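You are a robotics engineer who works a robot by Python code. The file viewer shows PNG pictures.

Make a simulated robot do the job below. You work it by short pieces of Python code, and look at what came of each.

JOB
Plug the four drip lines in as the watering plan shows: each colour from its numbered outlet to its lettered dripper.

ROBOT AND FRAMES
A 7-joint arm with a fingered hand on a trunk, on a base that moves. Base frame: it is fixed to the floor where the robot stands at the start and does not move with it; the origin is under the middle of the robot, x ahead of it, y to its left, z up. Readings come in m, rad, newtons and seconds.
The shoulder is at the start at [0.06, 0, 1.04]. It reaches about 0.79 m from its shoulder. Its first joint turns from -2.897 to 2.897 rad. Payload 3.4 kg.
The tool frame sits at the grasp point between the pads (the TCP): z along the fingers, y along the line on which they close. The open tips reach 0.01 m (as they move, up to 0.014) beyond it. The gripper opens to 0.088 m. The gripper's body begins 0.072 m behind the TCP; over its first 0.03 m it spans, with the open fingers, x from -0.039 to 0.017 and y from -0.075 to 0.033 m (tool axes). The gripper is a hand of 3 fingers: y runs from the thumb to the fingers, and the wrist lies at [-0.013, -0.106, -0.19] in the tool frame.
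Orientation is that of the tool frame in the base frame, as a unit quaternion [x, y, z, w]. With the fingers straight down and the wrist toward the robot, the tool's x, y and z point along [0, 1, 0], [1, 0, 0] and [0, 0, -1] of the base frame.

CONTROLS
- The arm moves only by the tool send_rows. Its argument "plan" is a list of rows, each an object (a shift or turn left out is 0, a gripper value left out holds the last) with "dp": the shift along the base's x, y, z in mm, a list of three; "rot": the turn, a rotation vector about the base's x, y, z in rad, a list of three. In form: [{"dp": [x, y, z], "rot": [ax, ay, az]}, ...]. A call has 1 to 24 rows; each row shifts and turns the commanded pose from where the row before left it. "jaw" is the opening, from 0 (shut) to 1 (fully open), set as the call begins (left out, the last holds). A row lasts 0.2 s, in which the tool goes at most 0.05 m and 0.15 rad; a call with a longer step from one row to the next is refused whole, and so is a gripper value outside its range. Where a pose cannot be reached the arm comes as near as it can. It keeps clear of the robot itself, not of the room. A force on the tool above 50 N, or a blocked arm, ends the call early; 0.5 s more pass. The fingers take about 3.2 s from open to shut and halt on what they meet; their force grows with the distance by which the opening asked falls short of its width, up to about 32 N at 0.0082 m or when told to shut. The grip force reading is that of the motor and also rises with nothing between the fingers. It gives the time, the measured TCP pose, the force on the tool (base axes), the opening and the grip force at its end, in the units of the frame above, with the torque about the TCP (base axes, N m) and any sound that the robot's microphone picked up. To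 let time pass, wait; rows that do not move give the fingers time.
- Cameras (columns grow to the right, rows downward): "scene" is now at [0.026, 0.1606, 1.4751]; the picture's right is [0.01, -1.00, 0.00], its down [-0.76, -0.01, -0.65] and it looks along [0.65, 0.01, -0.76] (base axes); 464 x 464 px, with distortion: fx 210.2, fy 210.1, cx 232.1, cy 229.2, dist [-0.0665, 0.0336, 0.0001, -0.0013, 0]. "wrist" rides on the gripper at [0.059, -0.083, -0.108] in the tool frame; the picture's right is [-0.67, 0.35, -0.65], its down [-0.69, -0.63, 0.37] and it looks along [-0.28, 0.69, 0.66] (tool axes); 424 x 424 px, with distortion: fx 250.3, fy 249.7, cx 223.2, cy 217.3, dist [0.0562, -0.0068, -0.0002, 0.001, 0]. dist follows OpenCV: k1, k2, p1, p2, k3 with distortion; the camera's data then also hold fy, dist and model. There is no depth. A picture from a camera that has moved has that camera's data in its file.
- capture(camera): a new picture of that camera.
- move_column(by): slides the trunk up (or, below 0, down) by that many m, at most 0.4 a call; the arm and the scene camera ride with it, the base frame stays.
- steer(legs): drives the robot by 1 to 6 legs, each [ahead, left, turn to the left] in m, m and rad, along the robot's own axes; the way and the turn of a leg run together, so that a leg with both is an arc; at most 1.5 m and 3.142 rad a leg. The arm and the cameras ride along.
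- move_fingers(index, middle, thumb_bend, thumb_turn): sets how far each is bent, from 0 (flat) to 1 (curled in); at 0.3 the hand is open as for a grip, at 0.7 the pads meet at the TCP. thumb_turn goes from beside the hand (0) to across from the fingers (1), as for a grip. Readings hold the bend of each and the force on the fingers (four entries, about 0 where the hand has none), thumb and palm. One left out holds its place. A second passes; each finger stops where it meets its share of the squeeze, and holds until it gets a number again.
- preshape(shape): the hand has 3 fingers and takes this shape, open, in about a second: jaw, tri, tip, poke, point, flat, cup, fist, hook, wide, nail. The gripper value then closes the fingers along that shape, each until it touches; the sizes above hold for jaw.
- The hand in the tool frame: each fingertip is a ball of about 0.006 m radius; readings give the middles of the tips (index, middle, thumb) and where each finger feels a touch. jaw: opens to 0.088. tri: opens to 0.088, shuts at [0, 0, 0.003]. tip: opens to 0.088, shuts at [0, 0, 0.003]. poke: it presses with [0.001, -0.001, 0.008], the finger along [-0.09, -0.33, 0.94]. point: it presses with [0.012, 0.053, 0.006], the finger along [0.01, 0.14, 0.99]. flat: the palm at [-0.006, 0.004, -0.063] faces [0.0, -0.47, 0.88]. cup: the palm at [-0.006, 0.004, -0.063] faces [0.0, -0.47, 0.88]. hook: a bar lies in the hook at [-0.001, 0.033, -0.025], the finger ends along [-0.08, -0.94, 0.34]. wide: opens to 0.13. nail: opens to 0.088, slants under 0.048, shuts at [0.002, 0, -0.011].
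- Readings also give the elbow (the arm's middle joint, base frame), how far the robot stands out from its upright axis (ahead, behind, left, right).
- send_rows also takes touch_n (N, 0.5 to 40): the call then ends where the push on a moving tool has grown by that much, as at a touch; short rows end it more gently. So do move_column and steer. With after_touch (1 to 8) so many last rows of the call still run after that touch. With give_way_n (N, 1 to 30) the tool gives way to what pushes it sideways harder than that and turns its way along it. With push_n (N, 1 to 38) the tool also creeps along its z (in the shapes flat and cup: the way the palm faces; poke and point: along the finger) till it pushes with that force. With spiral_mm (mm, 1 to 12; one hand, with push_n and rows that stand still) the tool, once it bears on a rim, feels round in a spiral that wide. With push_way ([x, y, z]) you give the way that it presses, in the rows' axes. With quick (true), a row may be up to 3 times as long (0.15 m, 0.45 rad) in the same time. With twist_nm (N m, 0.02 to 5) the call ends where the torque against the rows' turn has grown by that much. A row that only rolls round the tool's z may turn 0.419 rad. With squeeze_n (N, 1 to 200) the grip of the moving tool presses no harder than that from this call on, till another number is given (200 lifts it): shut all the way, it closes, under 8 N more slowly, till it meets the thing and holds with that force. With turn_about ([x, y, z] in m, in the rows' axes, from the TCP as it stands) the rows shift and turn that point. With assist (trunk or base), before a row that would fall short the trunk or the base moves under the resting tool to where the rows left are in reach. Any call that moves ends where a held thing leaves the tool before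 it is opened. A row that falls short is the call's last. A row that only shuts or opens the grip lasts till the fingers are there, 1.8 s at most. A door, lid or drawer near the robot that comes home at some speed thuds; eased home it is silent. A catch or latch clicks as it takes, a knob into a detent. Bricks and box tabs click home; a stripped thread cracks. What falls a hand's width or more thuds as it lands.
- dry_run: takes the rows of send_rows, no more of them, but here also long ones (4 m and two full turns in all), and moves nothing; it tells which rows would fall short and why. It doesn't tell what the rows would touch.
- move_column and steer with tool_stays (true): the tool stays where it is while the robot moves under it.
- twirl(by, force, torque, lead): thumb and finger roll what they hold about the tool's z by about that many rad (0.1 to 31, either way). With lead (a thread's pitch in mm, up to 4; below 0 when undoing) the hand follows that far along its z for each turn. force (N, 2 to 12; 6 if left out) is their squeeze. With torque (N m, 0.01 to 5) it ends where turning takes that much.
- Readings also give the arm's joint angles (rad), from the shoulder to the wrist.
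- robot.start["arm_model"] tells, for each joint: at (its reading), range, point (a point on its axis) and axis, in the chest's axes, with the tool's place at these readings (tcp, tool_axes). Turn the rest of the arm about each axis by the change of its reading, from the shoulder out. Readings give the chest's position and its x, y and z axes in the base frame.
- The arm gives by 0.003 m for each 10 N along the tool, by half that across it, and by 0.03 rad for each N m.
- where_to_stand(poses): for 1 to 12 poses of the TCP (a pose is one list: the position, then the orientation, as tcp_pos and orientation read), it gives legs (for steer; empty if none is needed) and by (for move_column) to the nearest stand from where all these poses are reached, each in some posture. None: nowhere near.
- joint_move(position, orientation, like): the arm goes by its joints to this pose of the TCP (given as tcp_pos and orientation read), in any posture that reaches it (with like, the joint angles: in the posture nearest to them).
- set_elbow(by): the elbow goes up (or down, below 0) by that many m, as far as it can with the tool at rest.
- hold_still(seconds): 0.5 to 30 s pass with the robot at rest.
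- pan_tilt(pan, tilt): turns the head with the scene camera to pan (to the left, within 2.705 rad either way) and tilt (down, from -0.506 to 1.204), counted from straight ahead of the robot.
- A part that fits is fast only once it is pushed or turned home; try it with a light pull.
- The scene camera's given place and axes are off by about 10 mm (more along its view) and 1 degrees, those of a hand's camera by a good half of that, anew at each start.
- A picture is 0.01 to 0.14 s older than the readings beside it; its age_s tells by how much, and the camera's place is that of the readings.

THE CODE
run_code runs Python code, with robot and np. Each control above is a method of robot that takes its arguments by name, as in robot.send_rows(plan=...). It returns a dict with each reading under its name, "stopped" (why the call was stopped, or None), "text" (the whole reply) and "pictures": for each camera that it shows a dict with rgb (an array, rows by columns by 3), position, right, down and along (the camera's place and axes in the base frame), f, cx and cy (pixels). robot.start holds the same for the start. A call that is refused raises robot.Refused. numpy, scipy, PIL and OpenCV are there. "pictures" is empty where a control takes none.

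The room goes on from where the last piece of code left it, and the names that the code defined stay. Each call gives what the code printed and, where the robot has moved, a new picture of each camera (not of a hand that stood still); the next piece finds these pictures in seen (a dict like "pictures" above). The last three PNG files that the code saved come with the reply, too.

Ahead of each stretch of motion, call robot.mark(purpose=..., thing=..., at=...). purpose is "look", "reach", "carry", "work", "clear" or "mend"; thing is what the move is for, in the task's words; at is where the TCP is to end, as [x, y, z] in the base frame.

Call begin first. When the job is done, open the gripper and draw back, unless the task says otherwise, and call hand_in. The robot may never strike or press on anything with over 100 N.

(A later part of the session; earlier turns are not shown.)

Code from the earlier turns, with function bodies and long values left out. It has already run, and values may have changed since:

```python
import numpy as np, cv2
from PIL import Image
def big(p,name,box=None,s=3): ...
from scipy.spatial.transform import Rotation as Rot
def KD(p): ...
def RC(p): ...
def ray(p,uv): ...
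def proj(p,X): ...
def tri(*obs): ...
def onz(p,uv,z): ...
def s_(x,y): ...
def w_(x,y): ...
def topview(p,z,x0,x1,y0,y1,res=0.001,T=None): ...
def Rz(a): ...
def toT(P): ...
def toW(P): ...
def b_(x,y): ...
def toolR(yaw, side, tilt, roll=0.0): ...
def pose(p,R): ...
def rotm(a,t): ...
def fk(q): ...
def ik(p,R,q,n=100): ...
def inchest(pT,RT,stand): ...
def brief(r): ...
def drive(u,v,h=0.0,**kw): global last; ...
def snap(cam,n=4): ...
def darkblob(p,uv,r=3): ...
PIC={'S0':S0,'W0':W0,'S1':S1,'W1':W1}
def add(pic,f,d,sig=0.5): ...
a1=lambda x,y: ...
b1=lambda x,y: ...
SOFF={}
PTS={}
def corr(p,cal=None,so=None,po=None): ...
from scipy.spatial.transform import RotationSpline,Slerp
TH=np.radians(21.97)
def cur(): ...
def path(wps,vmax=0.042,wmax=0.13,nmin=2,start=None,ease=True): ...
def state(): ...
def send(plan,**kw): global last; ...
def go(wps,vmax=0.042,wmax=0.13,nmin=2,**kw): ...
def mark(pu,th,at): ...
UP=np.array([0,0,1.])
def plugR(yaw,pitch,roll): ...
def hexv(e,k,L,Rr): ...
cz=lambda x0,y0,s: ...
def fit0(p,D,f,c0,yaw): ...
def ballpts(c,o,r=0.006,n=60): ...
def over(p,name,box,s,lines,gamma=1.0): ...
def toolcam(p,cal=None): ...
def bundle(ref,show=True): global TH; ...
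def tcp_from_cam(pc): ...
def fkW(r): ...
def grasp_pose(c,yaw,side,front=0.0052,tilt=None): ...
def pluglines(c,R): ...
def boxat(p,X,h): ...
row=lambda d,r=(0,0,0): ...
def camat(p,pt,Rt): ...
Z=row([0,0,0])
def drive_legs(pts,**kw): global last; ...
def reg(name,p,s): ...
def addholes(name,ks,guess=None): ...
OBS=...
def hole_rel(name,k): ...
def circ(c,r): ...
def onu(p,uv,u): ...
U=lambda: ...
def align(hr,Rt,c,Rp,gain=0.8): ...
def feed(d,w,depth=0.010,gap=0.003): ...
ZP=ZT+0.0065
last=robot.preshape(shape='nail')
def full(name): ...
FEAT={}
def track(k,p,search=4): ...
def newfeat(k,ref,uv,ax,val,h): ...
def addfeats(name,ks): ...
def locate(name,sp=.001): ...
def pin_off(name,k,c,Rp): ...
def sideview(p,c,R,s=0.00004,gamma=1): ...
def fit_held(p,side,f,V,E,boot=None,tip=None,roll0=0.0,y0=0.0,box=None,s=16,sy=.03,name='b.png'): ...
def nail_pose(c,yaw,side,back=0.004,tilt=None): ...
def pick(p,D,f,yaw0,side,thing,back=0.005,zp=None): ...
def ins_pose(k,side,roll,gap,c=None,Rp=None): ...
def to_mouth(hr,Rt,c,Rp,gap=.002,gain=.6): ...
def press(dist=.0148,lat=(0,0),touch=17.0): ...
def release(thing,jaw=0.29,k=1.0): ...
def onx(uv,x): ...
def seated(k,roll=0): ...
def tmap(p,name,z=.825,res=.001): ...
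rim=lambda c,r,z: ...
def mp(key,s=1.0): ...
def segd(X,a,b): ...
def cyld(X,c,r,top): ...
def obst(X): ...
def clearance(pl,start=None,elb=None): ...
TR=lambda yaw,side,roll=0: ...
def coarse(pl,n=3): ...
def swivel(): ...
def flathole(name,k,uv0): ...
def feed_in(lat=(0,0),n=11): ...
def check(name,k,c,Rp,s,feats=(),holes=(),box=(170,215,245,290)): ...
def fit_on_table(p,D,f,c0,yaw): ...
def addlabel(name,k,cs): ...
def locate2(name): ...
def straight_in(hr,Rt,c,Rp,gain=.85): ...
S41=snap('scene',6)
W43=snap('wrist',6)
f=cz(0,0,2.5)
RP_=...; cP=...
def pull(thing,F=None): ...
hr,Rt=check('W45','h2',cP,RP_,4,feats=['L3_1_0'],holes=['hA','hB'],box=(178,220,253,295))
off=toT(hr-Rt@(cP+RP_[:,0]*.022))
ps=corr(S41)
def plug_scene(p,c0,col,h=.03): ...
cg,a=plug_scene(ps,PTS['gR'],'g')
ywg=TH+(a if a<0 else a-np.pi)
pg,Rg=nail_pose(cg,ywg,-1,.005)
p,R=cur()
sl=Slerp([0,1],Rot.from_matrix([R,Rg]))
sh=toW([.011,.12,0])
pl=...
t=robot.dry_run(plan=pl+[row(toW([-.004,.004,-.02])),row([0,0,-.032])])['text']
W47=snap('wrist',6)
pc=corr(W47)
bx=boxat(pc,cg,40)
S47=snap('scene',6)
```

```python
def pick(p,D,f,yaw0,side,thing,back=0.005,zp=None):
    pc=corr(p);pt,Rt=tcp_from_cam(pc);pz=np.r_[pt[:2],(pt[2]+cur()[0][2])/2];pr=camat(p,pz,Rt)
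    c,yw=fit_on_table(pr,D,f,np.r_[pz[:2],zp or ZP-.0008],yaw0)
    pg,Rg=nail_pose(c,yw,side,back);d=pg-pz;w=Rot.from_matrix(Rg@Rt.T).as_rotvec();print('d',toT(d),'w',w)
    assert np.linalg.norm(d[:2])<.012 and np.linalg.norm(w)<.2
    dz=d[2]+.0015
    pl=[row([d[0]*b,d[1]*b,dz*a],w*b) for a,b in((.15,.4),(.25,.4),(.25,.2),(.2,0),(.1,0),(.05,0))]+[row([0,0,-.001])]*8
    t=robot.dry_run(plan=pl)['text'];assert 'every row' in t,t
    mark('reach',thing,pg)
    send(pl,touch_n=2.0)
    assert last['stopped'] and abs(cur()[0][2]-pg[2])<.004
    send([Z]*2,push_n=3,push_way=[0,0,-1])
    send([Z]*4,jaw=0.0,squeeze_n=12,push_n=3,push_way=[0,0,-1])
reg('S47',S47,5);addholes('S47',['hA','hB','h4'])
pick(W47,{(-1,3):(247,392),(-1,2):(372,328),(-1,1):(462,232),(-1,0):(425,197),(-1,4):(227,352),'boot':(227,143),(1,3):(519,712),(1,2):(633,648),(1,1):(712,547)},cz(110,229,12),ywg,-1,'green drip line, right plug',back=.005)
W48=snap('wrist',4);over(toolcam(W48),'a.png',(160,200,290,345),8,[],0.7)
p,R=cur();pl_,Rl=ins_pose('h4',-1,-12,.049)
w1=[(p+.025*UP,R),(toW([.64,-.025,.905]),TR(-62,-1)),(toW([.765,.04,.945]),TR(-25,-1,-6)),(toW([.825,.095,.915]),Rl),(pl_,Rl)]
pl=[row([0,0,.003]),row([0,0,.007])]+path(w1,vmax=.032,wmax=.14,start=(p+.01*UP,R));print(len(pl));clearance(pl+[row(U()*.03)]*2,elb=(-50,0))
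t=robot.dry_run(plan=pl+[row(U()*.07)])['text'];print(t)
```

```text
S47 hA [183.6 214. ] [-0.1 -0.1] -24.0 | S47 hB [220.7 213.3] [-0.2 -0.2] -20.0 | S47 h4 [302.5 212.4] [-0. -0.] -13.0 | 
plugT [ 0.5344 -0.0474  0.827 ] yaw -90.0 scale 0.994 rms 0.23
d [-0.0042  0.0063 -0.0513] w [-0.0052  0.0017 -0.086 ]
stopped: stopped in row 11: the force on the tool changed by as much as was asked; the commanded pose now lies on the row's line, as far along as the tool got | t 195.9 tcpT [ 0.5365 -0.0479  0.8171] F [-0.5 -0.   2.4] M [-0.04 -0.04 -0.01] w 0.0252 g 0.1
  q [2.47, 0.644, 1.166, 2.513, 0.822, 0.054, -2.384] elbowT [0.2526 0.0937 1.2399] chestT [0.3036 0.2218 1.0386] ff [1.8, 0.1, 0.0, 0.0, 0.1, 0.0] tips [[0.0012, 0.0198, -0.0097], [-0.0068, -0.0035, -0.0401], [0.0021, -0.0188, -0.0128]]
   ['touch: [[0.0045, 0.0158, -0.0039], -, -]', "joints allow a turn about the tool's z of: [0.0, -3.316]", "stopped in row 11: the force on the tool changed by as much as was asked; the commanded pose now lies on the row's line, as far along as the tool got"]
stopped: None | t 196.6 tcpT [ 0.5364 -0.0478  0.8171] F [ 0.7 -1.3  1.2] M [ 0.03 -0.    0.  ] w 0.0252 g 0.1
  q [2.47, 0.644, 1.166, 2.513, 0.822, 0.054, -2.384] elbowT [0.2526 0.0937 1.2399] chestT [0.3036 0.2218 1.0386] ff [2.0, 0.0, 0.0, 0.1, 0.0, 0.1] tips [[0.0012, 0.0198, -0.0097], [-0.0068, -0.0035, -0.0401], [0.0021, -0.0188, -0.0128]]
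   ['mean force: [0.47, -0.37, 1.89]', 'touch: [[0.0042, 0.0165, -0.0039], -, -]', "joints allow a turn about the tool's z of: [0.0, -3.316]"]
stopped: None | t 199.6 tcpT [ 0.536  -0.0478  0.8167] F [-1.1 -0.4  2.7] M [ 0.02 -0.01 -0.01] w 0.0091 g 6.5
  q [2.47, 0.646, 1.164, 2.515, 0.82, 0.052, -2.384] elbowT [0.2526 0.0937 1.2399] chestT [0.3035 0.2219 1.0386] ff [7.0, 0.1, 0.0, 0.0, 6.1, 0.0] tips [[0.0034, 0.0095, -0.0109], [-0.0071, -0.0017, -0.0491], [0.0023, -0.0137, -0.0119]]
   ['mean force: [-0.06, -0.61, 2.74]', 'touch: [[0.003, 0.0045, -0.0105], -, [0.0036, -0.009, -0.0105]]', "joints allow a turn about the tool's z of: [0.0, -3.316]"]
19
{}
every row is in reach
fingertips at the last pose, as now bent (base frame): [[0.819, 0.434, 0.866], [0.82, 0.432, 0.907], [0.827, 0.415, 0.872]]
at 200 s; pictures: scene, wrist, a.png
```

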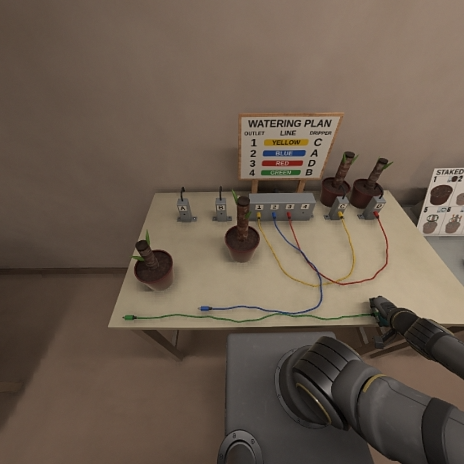

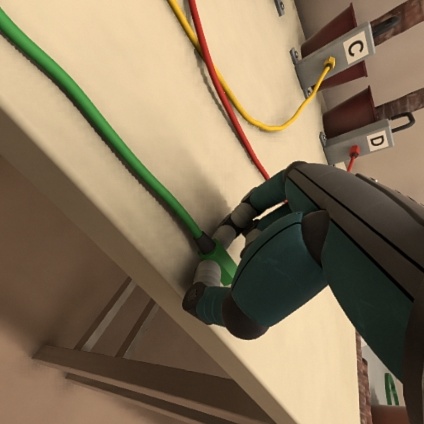

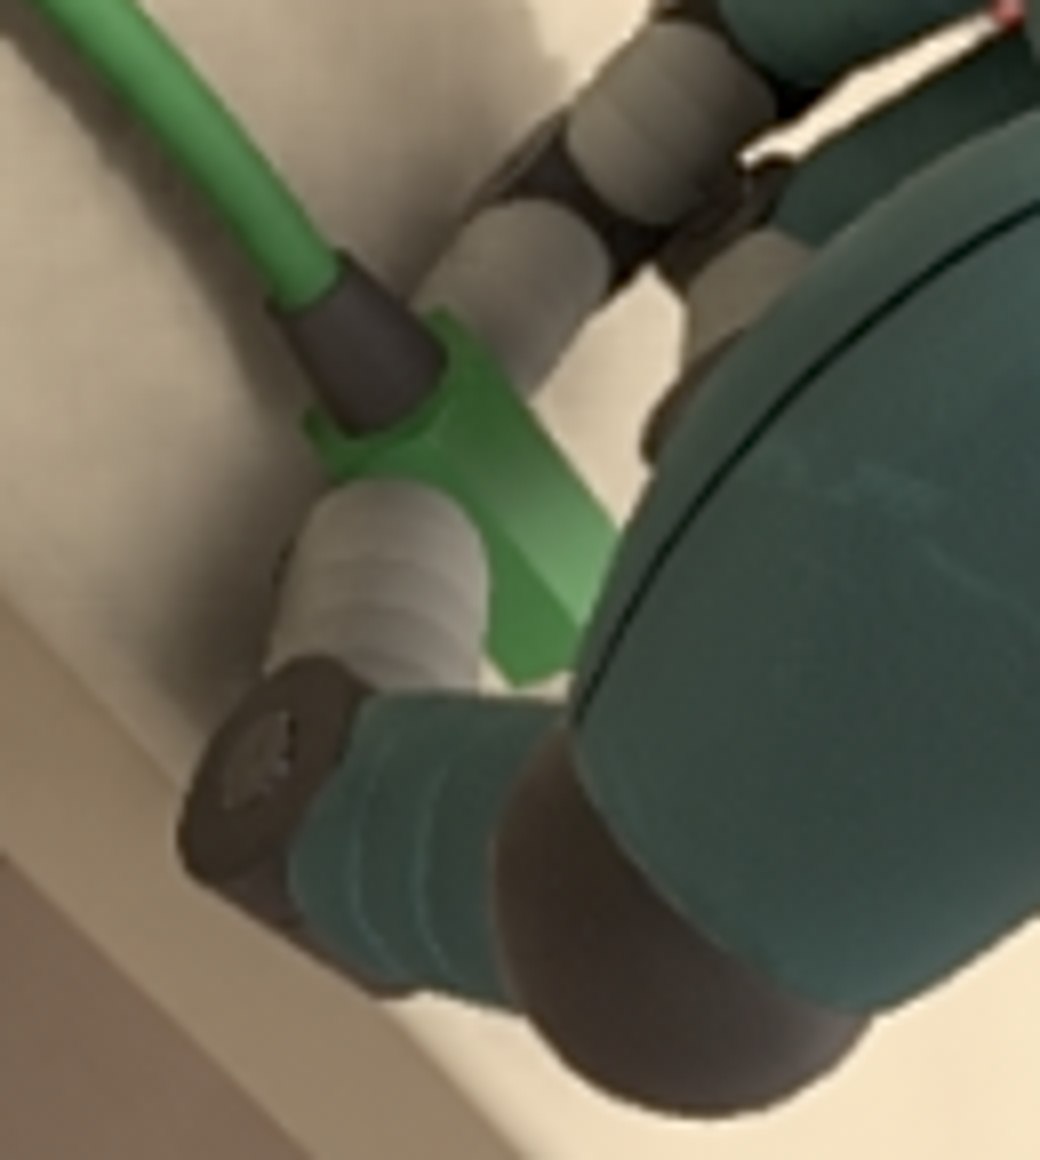

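```python
w1=[(p+.025*UP,R),(toW([.625,-.02,.925]),TR(-66,-1)),(toW([.745,.055,.975]),TR(-28,-1,-6)),(toW([.82,.10,.935]),Rl),(pl_,Rl)]
pl=[row([0,0,.003]),row([0,0,.007])]+path(w1,vmax=.032,wmax=.14,start=(p+.01*UP,R));print(len(pl))
t=robot.dry_run(plan=pl+[row(U()*.07)])['text'];print(t);assert 'every row' in t
mark('carry','green drip line, to outlet 4',ins_pose('h4',-1,-12,0)[0])
send(pl,squeeze_n=16)
W49=snap('wrist',6);big(W49,'a.png',None,2.5);S49=snap('scene',4);big(S49,'c.png',(90,150,460,340),3.3)
over(toolcam(W49),'b.png',(180,224,250,294),15,[],0.65)
```

```text
20
every row is in reach
fingertips at the last pose, as now bent (base frame): [[0.818, 0.434, 0.866], [0.82, 0.432, 0.907], [0.827, 0.415, 0.872]]
stopped: None | t 204.8 tcpT [0.8547 0.1081 0.8586] F [ 0.4 -0.8 -0.7] M [ 0.03 -0.01 -0.04] w 0.0069 g 7.6
  q [0.906, 0.977, 0.859, 1.342, -0.234, 0.995, -1.894] elbowT [0.5282 0.0586 1.1668] chestT [0.304  0.2208 1.0389] ff [7.1, 0.0, 0.0, 0.1, 7.0, 0.1] tips [[0.0037, 0.0084, -0.0101], [-0.0061, -0.0018, -0.0505], [0.0026, -0.0115, -0.0109]]
   ['touch: [[0.003, 0.0048, -0.011], -, [0.0027, -0.0077, -0.0097]]', "joints allow a turn about the tool's z of: [6.283, -1.745]"]
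at 205 s; pictures: scene, wrist, a.png, c.png, b.png
```

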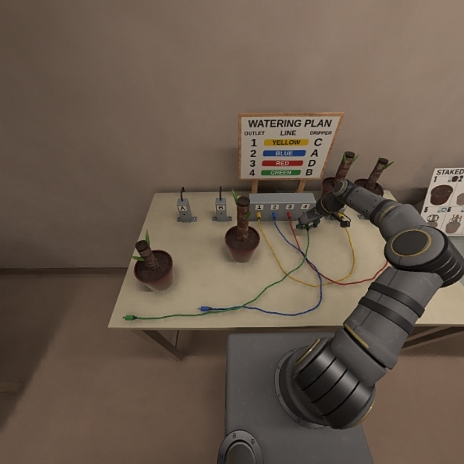

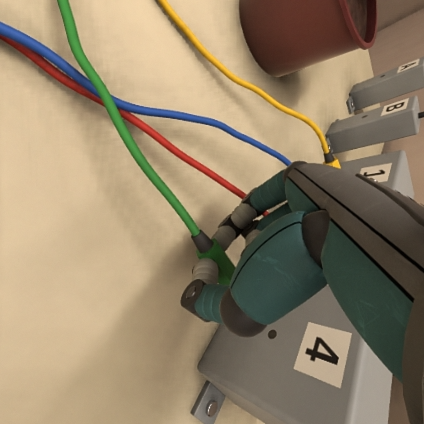

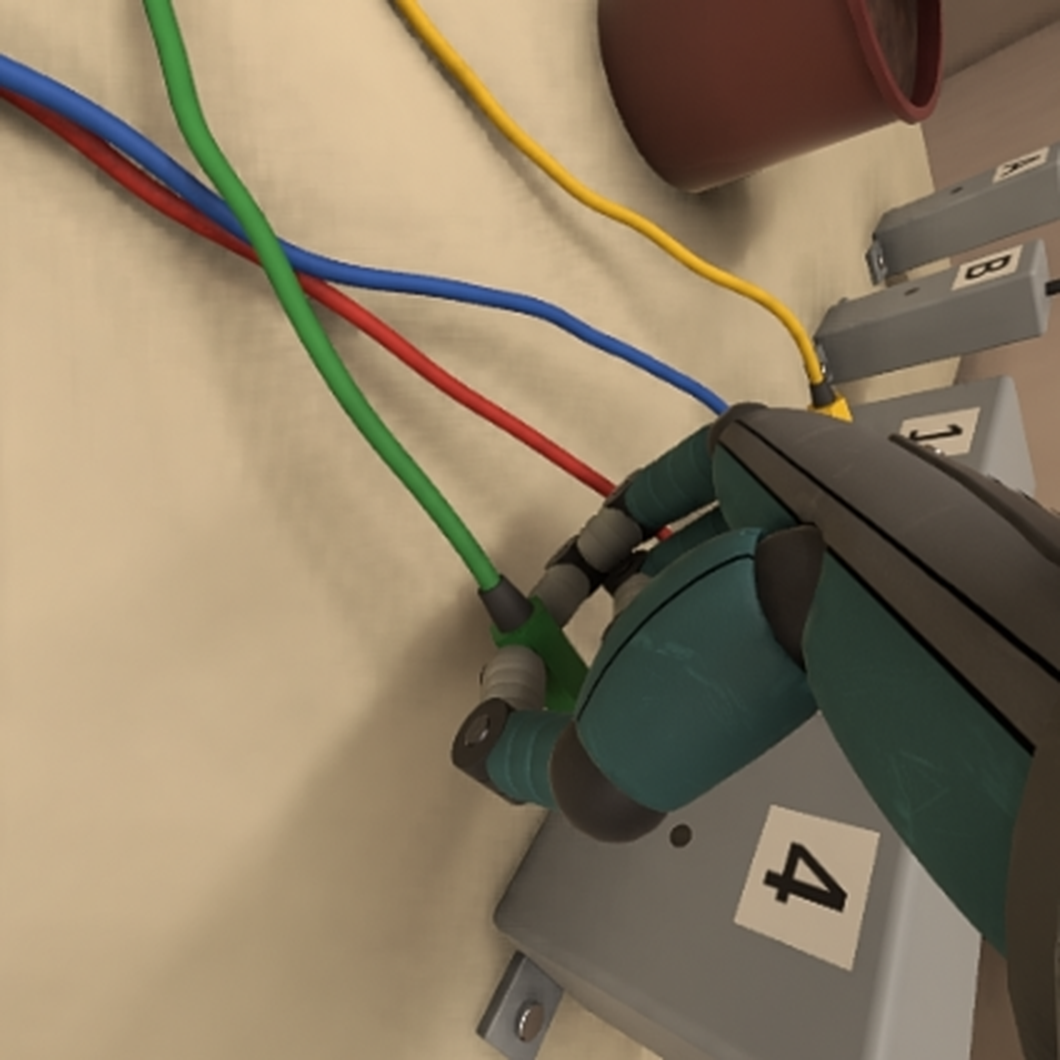

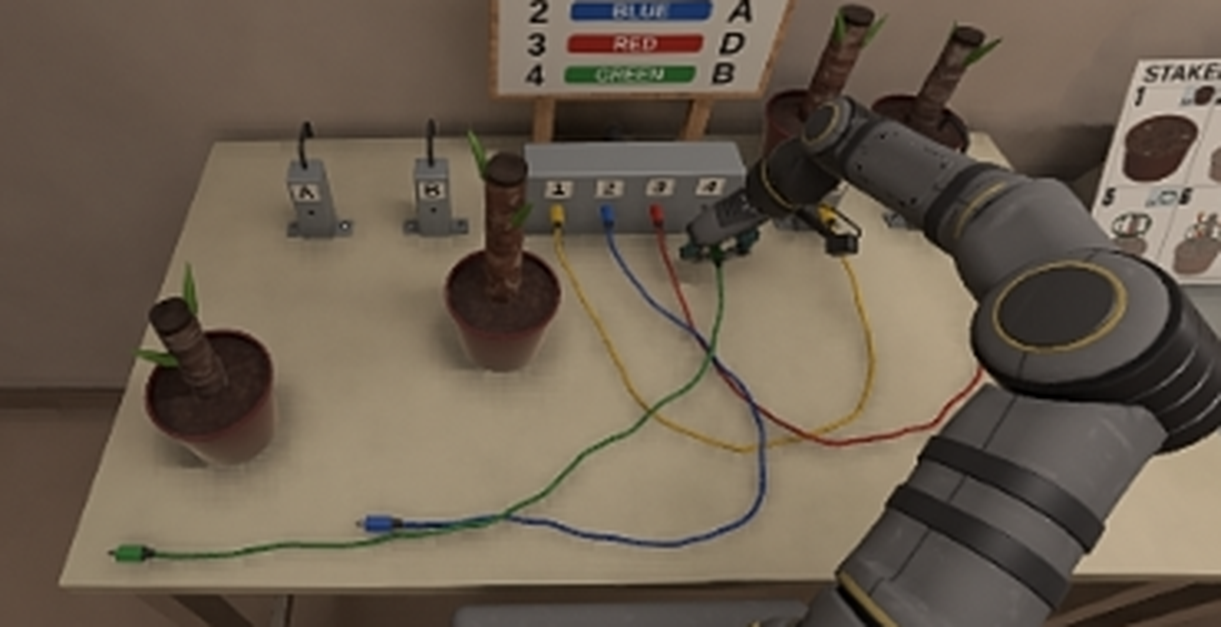

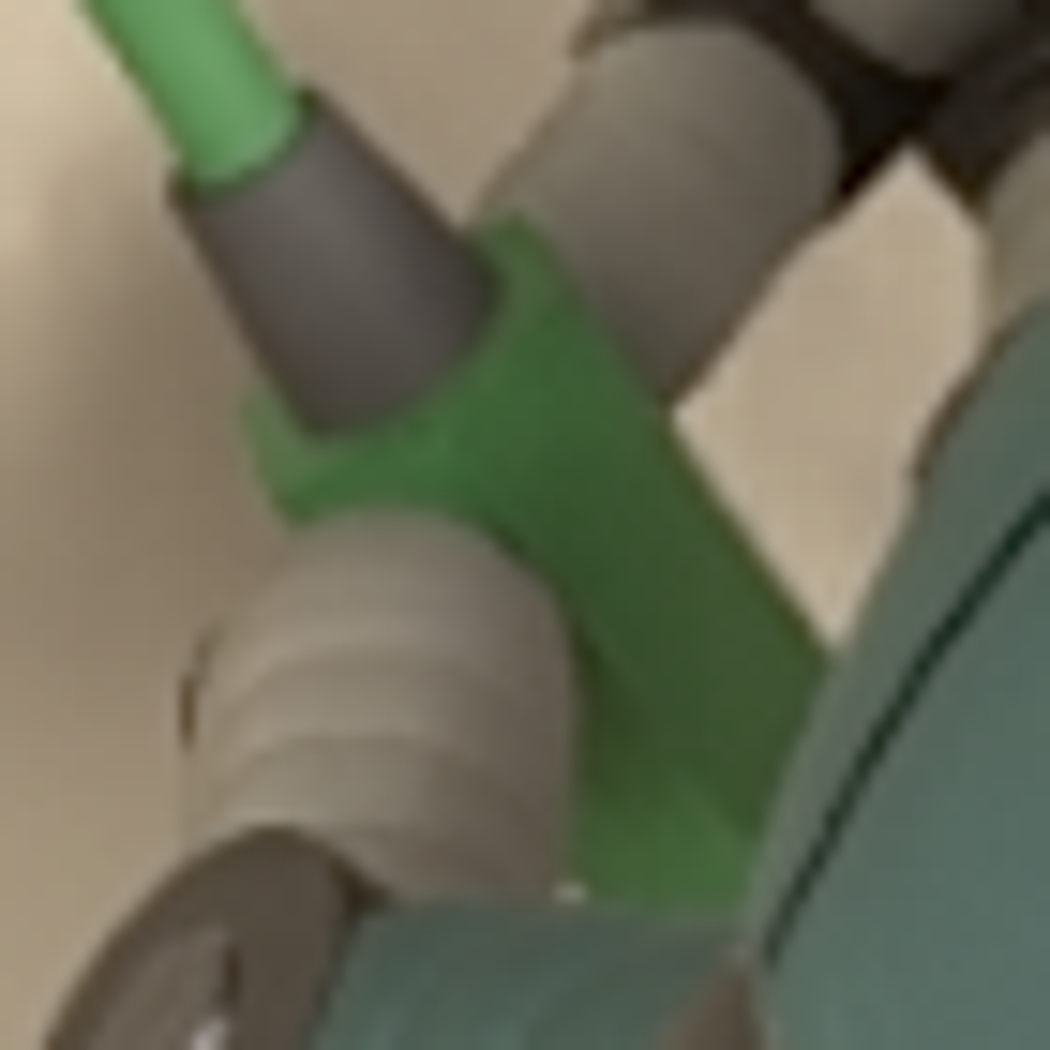

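```python
reg('W49',W49,5);f=cz(0,0,2.5);addholes('W49',['hA','hB','h4'],{'h4':f(680,835),'hA':f(957,190),'hB':f(911,291)})
addlabel('W49','h4',{(1,0):f(771,805),(-1,0):f(734,922),(-1,1):f(851,970),(1,1):f(879,833)});locate2('W49')
cP,RP_=fit_held(W49,-1,cz(180,224,15),{(-1,4):(237,405),(-1,3):(277,502),(-1,2):(452,440),(-1,0):(520,205)},[(0,(673,415)),(1,(830,655)),(3,(572,868)),(3,(592,897)),(2,(748,850))],boot=(238,135),y0=-.0016,roll0=.3,box=(180,224,250,294),s=15)
hr,Rt=pin_off('W49','h4',cP,RP_)
FEAT['L4_-1_1']=('W49',tuple(proj(full('W49'),PTS['L4_-1_1'])[0]),'u',.0035);newfeat('Mf','W49',f(479,1032),'z',.823,.005)
assert np.abs(toT(Rt@RP_[:,0])[1:]).max()<.08
mark('work','green drip line, into outlet 4',ins_pose('h4',-1,-12,-.009,cP)[0])
to_mouth(hr,Rt,cP,RP_)
hr,Rt=check('W50','h4',cP,RP_,5,feats=['L4_-1_1','Mf'],holes=['hA','hB'],box=(178,220,253,295))
```

```text
W49 hA [381.9  75.8] [-0.3  0.9] -27.0 | W49 hB [363.7 116.3] [-0.4  0.9] -27.0 | W49 h4 [271.8 333.8] [0.2 0.7] -48.0 | 
po [-1.1 -0.5  0.6  0.2  0.1 -0.1] res 0.45
held: c [-2.  -1.5 -9.4] yaw,pitch,roll [-0.6 -0.6 18.2] res [-0.4 -0.1 -0.7 -0.2 -0.6  0.4  0.2 -0.2  0.1  1.3 -1.3 -0.8  1.5  0.5  0.4  0.3 -0.3]
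Traceback (most recent call last):
  File "code79", line 5, in <module>
    hr,Rt=pin_off('W49','h4',cP,RP_)
          ~~~~~~~^^^^^^^^^^^^^^^^^^^
  File "code35", line 7, in pin_off
    hr,Rt=hole_rel(name,k);print('hole - pin (mm)',(toT(hr-Rt@(c+Rp[:,0]*.022))*1000).round(1),'axis',toT(Rt@Rp[:,0]));return hr,Rt
          ~~~~~~~~^^^^^^^^
  File "code26", line 21, in hole_rel
    p=PIC[name];pc=corr(p,so=SOFF[STAND[name]],po=POFF[name]);pt,Rt=tcp_from_cam(pc);return PTS[k]-pt,Rt
                             ~~~~^^^^^^^^^^^^^
KeyError: 5
at 205 s; pictures: b.png
```

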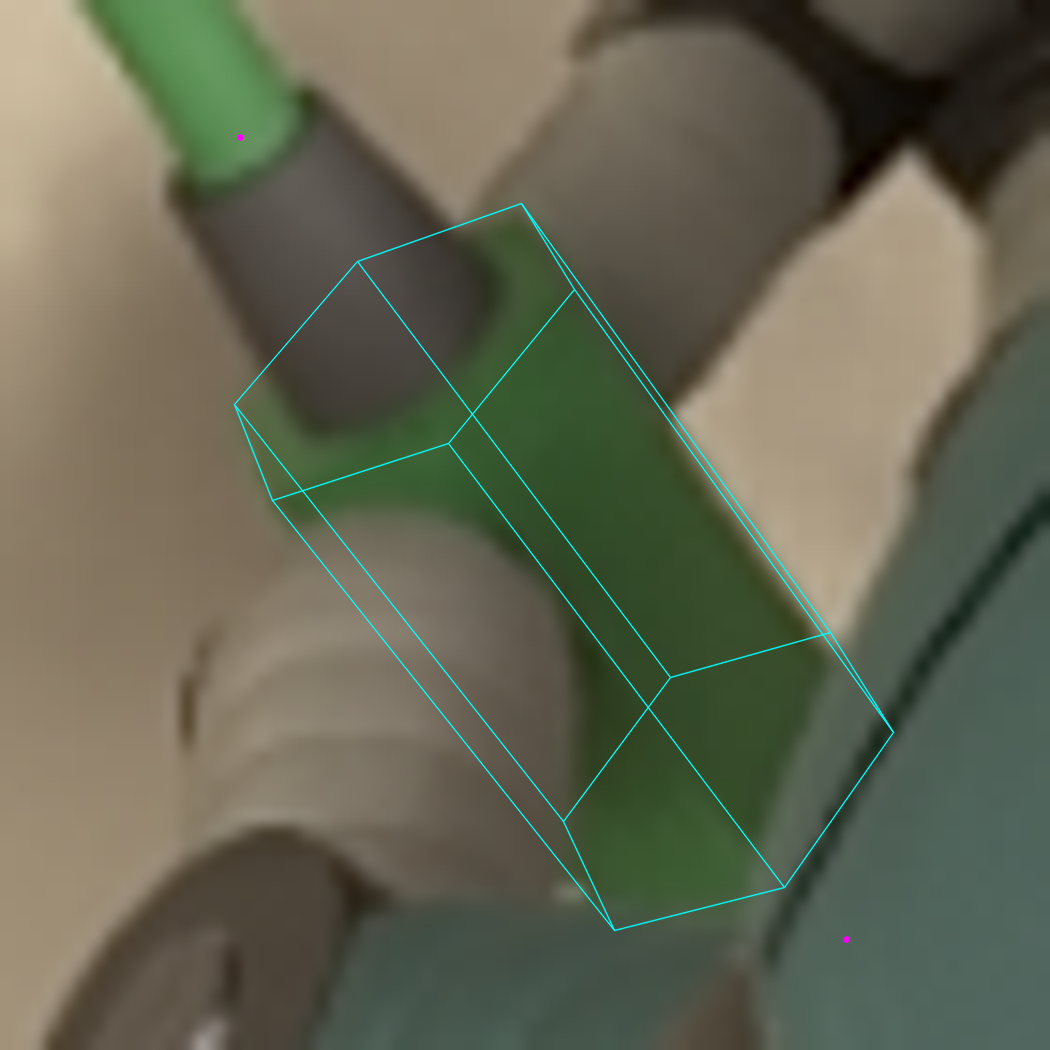

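```python
SOFF[5]=np.zeros(3);SOFF[6]=np.zeros(3);SOFF[7]=np.zeros(3)
hr,Rt=pin_off('W49','h4',cP,RP_)
FEAT['L4_-1_1']=('W49',tuple(proj(full('W49'),PTS['L4_-1_1'])[0]),'u',.0035);newfeat('Mf','W49',f(479,1032),'z',.823,.005)
assert np.abs(toT(Rt@RP_[:,0])[1:]).max()<.08
mark('work','green drip line, into outlet 4',ins_pose('h4',-1,-12,-.009,cP)[0])
to_mouth(hr,Rt,cP,RP_)
hr,Rt=check('W50','h4',cP,RP_,5,feats=['L4_-1_1','Mf'],holes=['hA','hB'],box=(178,220,253,295))
```

```text
hole - pin (mm) [50.5 -1.   0.9] axis [ 0.9998 -0.0136  0.0123]
stopped: None | t 207.6 tcpT [0.9032 0.1056 0.8604] F [-0.5 -0.4  0.1] M [ 0.01 -0.   -0.03] w 0.007 g 6.8
  q [0.721, 1.136, 0.817, 0.97, -0.262, 1.15, -1.897] elbowT [0.5644 0.079  1.1241] chestT [0.3043 0.2208 1.0389] ff [7.2, 0.1, 0.0, 0.1, 7.0, 0.1] tips [[0.0037, 0.0084, -0.0101], [-0.0061, -0.0018, -0.0505], [0.0026, -0.0118, -0.0112]]
   ['touch: [[0.0026, 0.0046, -0.0107], -, [0.0021, -0.0076, -0.0103]]', "joints allow a turn about the tool's z of: [4.189, -0.349]"]
W50 hA [375.8  48.3] [ 0.5 -0.2] -20.0 | W50 hB [354.6  84. ] [0.2 0.2] -15.0 | 
W50 L4_-1_1 [1.3 2.8] 0.99 | W50 Mf [1.2 1.8] 0.98 | 
po [-1.4  0.3 -0.3 -0.7  0.  -2.3] res 0.31
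hole - pin (mm) [ 2.4  0.9 -0. ] axis [ 0.9999 -0.0053  0.0113]
by reading [ 1.2 -0.1 -0.6]
at 208 s; pictures: scene, wrist, a.png
```

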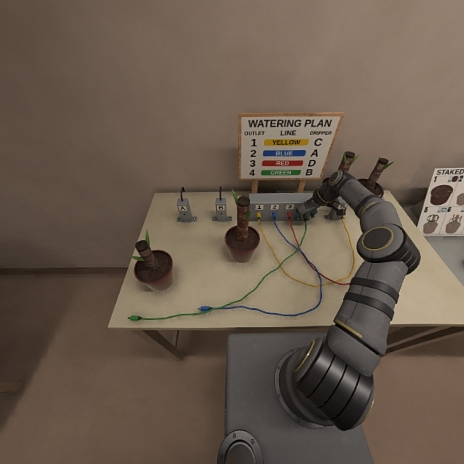

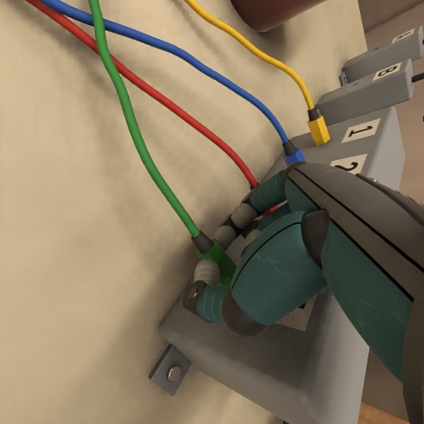

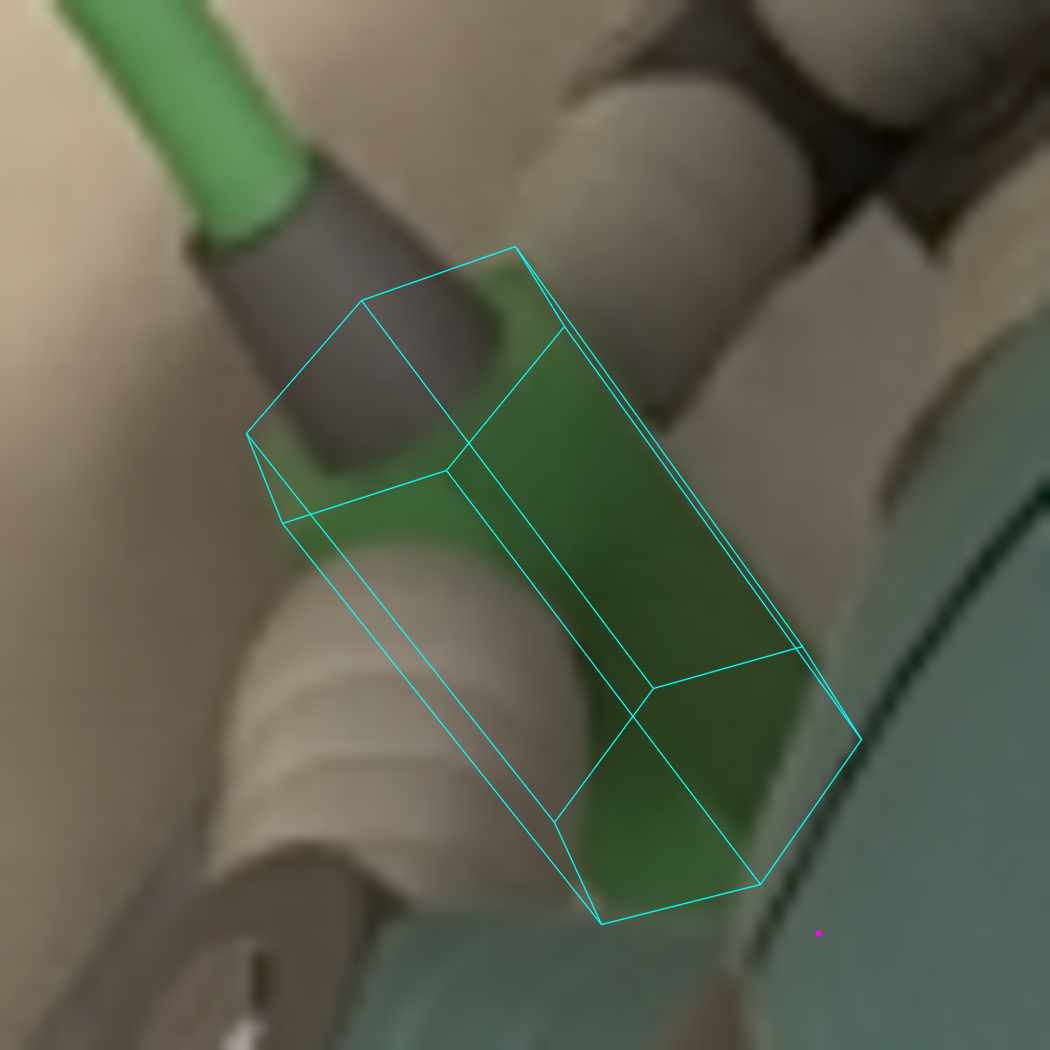

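```python
feed_in((.0006,-.0002))
hr,Rt=check('W51','h4',cP,RP_,5,feats=['Mf'],holes=['hA','hB'],box=(178,220,253,295));Image.open('a.png').save('b.png')
off=toT(hr-Rt@(cP+RP_[:,0]*.022))
if off[0]<-.0025 and last['grasp_force']>10:
    if press(.0145,(-.0003,-.0009),17.0): pull('green drip line, light pull at outlet 4')
    check('W52','h4',cP,RP_,5,feats=['Mf'],holes=['hA','hB'],box=(178,220,253,295))
S52=snap('scene',6);tmap(corr(S52),'c.png')
```

```text
stopped: None | t 211.5 tcpT [0.9101 0.1063 0.8595] F [-4.  -1.4 -0.7] M [-0.03 -0.05 -0.02] w 0.0064 g 16.3
  q [0.688, 1.166, 0.81, 0.902, -0.265, 1.176, -1.899] elbowT [0.5742 0.0806 1.12  ] chestT [0.3037 0.2206 1.0389] ff [13.8, 0.1, 0.0, 0.0, 14.7, 0.0] tips [[0.0053, 0.0078, -0.0109], [-0.0061, -0.0018, -0.0505], [0.0033, -0.0106, -0.0117]]
   ['touch: [[0.005, 0.0046, -0.0107], -, [0.0029, -0.0075, -0.0106]]', "joints allow a turn about the tool's z of: [4.014, -0.349]"]
W51 hA [374.9  43.7] [0.4 0.5] -18.0 | W51 hB [354.6  78.1] [1.6 0.3] -13.0 | 
W51 Mf [2.5 1.7] 0.97 | 
po [-0.7 -0.6 -1.5  0.7  1.3  0.2] res 0.81
hole - pin (mm) [-5.1  0.8  1.4] axis [ 0.9999 -0.0041  0.0096]
by reading [-5.7 -0.6  0.3]
stopped: stopped in row 15: the force on the tool changed by as much as was asked; the commanded pose now lies on the row's line, as far along as the tool got | t 215.2 tcpT [0.9176 0.1052 0.8584] F [-8.9  0.8  1.9] M [ 0.01 -0.11  0.03] w 0.0069 g 23.7
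  q [0.634, 1.216, 0.799, 0.784, -0.272, 1.236, -1.915] elbowT [0.5812 0.0898 1.1053] chestT [0.3046 0.2214 1.0386] ff [24.2, 0.7, 0.1, 0.0, 25.3, 0.0] tips [[0.0031, 0.0075, -0.0099], [-0.0069, -0.0025, -0.0482], [0.0044, -0.0115, -0.0126]]
   ['touch: [[0.0018, 0.0047, -0.0106], [-0.0158, 0.0199, -0.0241], [0.0042, -0.0072, -0.0125]]', "joints allow a turn about the tool's z of: [3.84, -0.175]", 'heard: snap', "stopped in row 15: the force on the tool changed by as much as was asked; the commanded pose now lies on the row's line, as far along as the tool got"]
stopped: None | t 216.7 tcpT [0.914  0.1065 0.8586] F [ 6.9 -0.   0.2] M [0.   0.09 0.  ] w 0.0062 g 24.1
  q [0.663, 1.187, 0.801, 0.85, -0.265, 1.203, -1.902] elbowT [0.5774 0.0866 1.1134] chestT [0.3063 0.221  1.0379] ff [21.2, 0.0, 0.0, 0.1, 21.3, 0.0] tips [[0.0031, 0.0075, -0.0099], [-0.0073, -0.0023, -0.0497], [0.0026, -0.0109, -0.0117]]
   ['mean force: [5.04, 1.51, 1.26]', 'touch: [[0.0014, 0.0056, -0.0101], -, [0.0028, -0.0066, -0.012]]', "joints allow a turn about the tool's z of: [4.014, -0.175]"]
pull [ 5.2488 -0.3633  1.26  ]
W52 hA [375.7  40.1] [0.9 0.1] -18.0 | W52 hB [354  75] [0.6 1.1] -9.0 | 
W52 Mf [0.6 2.4] 0.96 | 
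po [-1.3  0.5 -0.3 -1.3  0.  -0.2] res 0.75
hole - pin (mm) [-9.6  0.8  2.1] axis [ 1.     -0.0032  0.0066]
by reading [-9.7 -0.9  1.4]
at 217 s; pictures: scene, wrist, b.png, a.png, c.png
```

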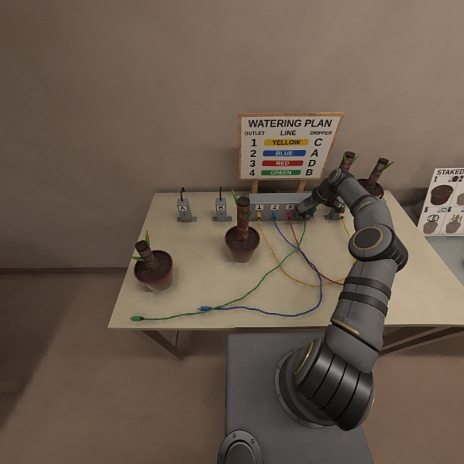

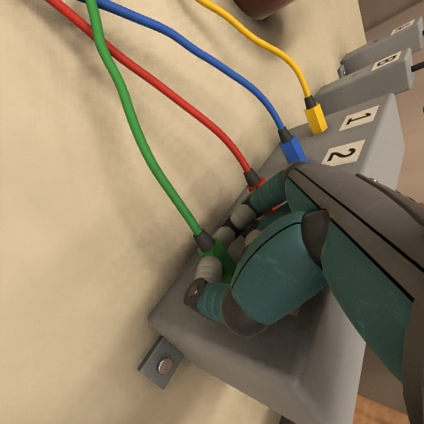

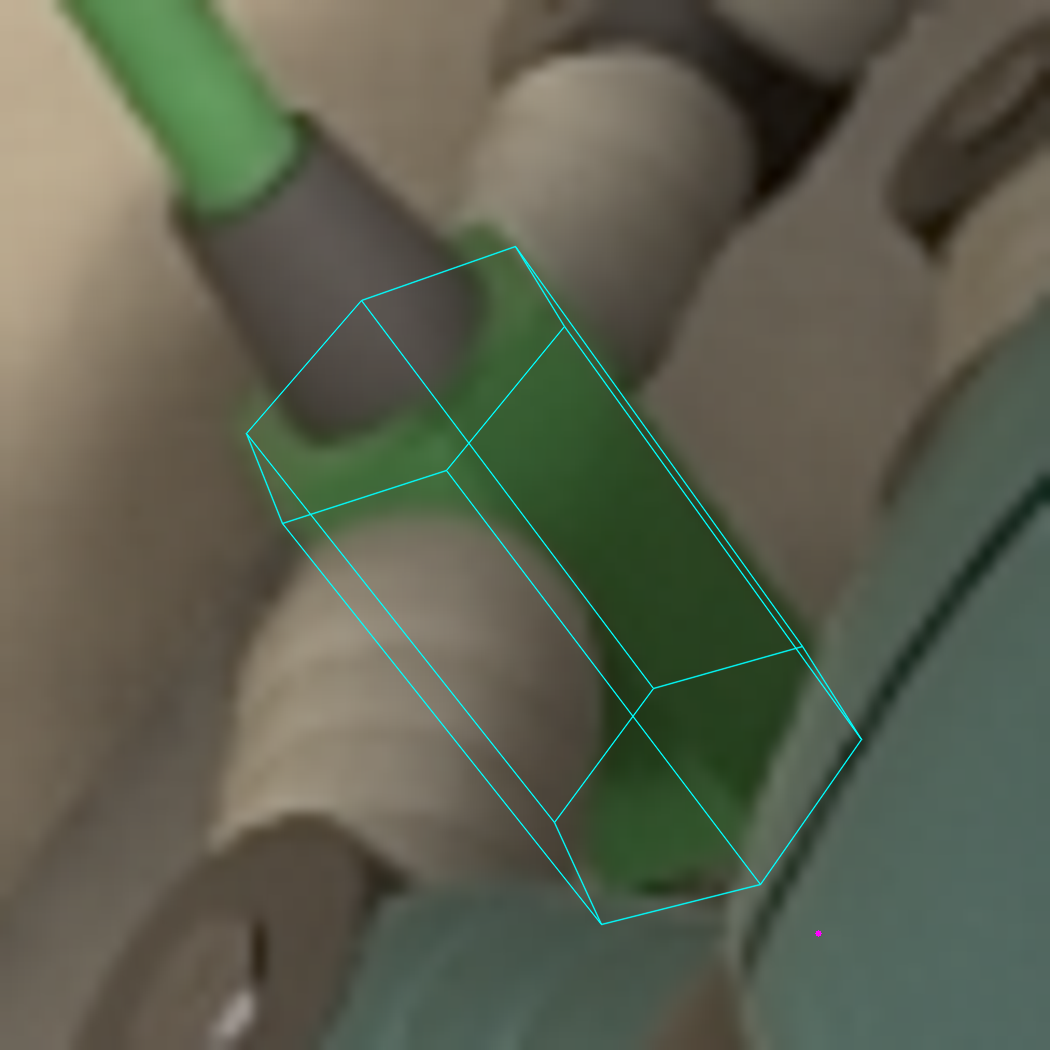

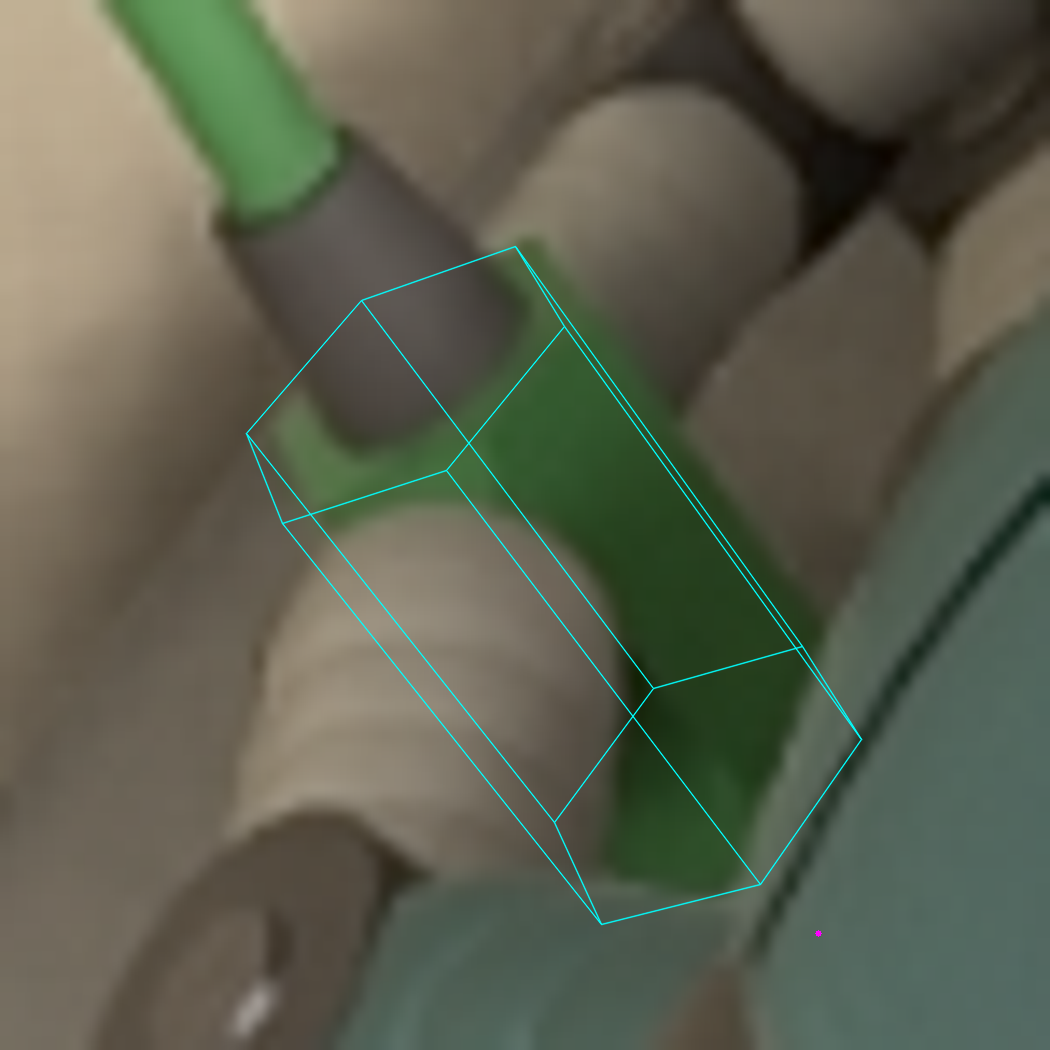

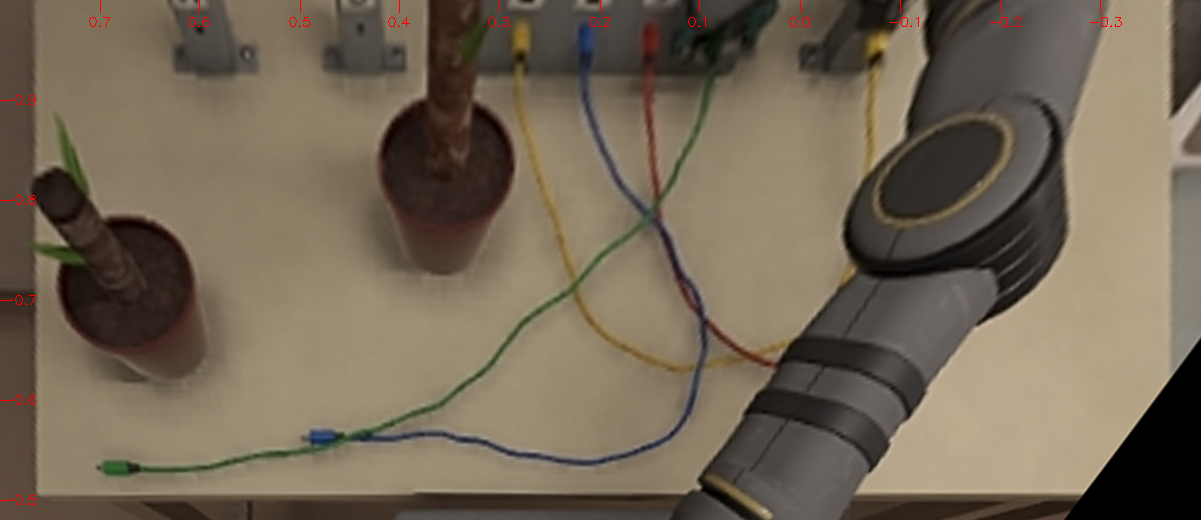

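```python
release('green drip line at outlet 4',jaw=0.27)
cg,a=plug_scene(corr(S52),toW([.532,.684,ZP]),'g');ywg=TH+np.radians(89)
pg,Rg=nail_pose(cg,ywg,1,.001);p,R=cur();sl=Slerp([0,1],Rot.from_matrix([R,Rg]))
for zz,uu in ((.96,.665),(1.0,.65),(1.04,.635)):
    pl=path([(toW([.80,.13,.95]),sl(.3).as_matrix()),(toW([uu+.015,.24,zz]),sl(.8).as_matrix()),(toW([uu-.012,.36,zz]),Rg),(toW([.555,.55,.925]),Rg),(pg+toW([-.002,-.02,.06]),Rg),(pg+.04*UP,Rg)],vmax=.044,wmax=.14);print(len(pl));clearance(pl+[row([0,0,-.04])],elb=(-30,0,30))
    t=robot.dry_run(plan=coarse(pl,2)+[row([0,0,-.042])])['text'];print(zz,t)
```

```text
stopped: None | t 219.5 tcpT [0.901  0.1133 0.8928] F [-0.  -0.3 -0.2] M [-0.    0.02  0.01] w 0.0247 g 0.0
  q [0.719, 1.068, 0.827, 0.984, -0.239, 1.196, -1.866] elbowT [0.5606 0.0838 1.1441] chestT [0.3047 0.2212 1.0386] ff [0.0, 0.0, 0.0, 0.1, 0.0, 0.0] tips [[0.0008, 0.0176, -0.0099], [-0.0077, -0.0028, -0.0394], [0.0005, -0.0194, -0.0109]]
   ["joints allow a turn about the tool's z of: [4.189, -0.349]"]
plug [0.531  0.6828] 85.9802803585722
23
{'potB': (np.float64(0.069), 12, 0), 'stemB': (np.float64(0.049), 12, 2), 'leafB': (np.float64(0.053), 12, 2), 'potA': (np.float64(0.038), 20, 2), 'stemA': (np.float64(0.07), 19, 2), 'leafA': (np.float64(0.076), 19, 2)}
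0.96 would fall short: row 6, 7, 8, 9, 10, 11, 12, 13 (row 6: joint 4 at its end (1 is at the shoulder); short by 0.013 m and 0.052 rad; another posture of the arm reaches the last pose; with assist the robot looks for a place from which the rows are in reach)
fingertips at the last pose, as now bent (base frame): [[0.275, 0.83, 0.825], [0.26, 0.809, 0.852], [0.24, 0.818, 0.825]]
23
{'stemB': (np.float64(0.064), 12, 2), 'leafB': (np.float64(0.053), 12, 2), 'potA': (np.float64(0.037), 20, 2), 'stemA': (np.float64(0.07), 19, 2), 'leafA': (np.float64(0.076), 20, 3)}
1.0 every row is in reach
fingertips at the last pose, as now bent (base frame): [[0.275, 0.83, 0.825], [0.26, 0.809, 0.852], [0.24, 0.818, 0.825]]
24
{'leafB': (np.float64(0.057), 12, 2), 'potA': (np.float64(0.037), 21, 2), 'stemA': (np.float64(0.07), 20, 2), 'leafA': (np.float64(0.077), 21, 9)}
1.04 every row is in reach
fingertips at the last pose, as now bent (base frame): [[0.275, 0.83, 0.825], [0.26, 0.809, 0.852], [0.24, 0.818, 0.826]]
at 219 s; pictures: scene, wrist
```

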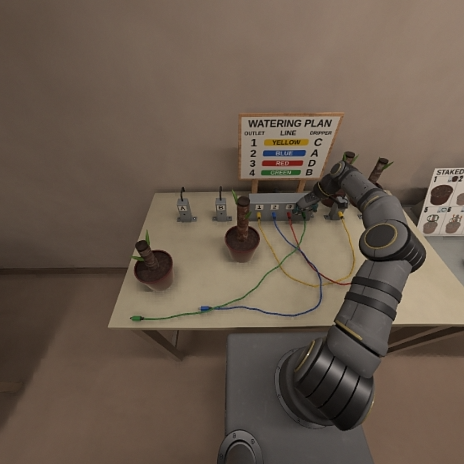

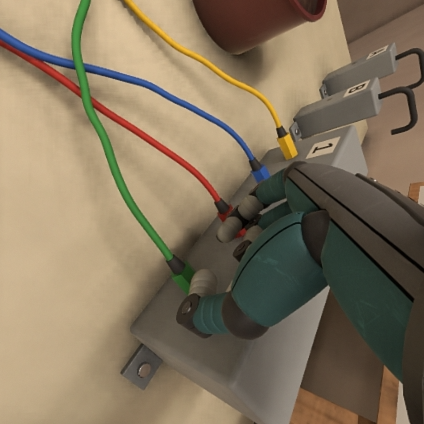

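```python
zz,uu=1.005,.655
pl=path([(toW([.80,.13,.95]),sl(.3).as_matrix()),(toW([uu+.015,.24,zz]),sl(.8).as_matrix()),(toW([uu-.012,.36,zz]),Rg),(toW([.555,.55,.925]),Rg),(pg+toW([-.002,-.02,.06]),Rg),(pg+.04*UP,Rg)],vmax=.044,wmax=.14)
t=robot.dry_run(plan=pl)['text'];print(len(pl),t);assert 'every row' in t
mark('reach','green drip line, left plug',pg);send(pl)
W53=snap('wrist',6);pc=corr(W53);bx=boxat(pc,cg,40);print(bx);over(pc,'a.png',bx,12,[],.8)
```

```text
23 every row is in reach
fingertips at the last pose, as now bent (base frame): [[0.274, 0.83, 0.867], [0.26, 0.809, 0.894], [0.24, 0.817, 0.867]]
stopped: None | t 226.5 tcpT [0.5328 0.6835 0.8593] F [-0.2  0.8  0.7] M [-0.03 -0.02  0.03] w 0.0247 g 0.1
  q [-0.63, 0.871, 1.002, 1.808, -1.614, 1.213, 2.457] elbowT [0.5166 0.3671 1.195 ] chestT [0.3041 0.2224 1.039 ] ff [0.0, 0.0, 0.0, 0.1, 0.0, 0.0] tips [[0.0008, 0.0176, -0.0099], [-0.0077, -0.0028, -0.0394], [0.0005, -0.0194, -0.0109]]
   ["joints allow a turn about the tool's z of: [1.92, -5.411]"]
(145, 238, 225, 318)
at 227 s; pictures: scene, wrist, a.png
```

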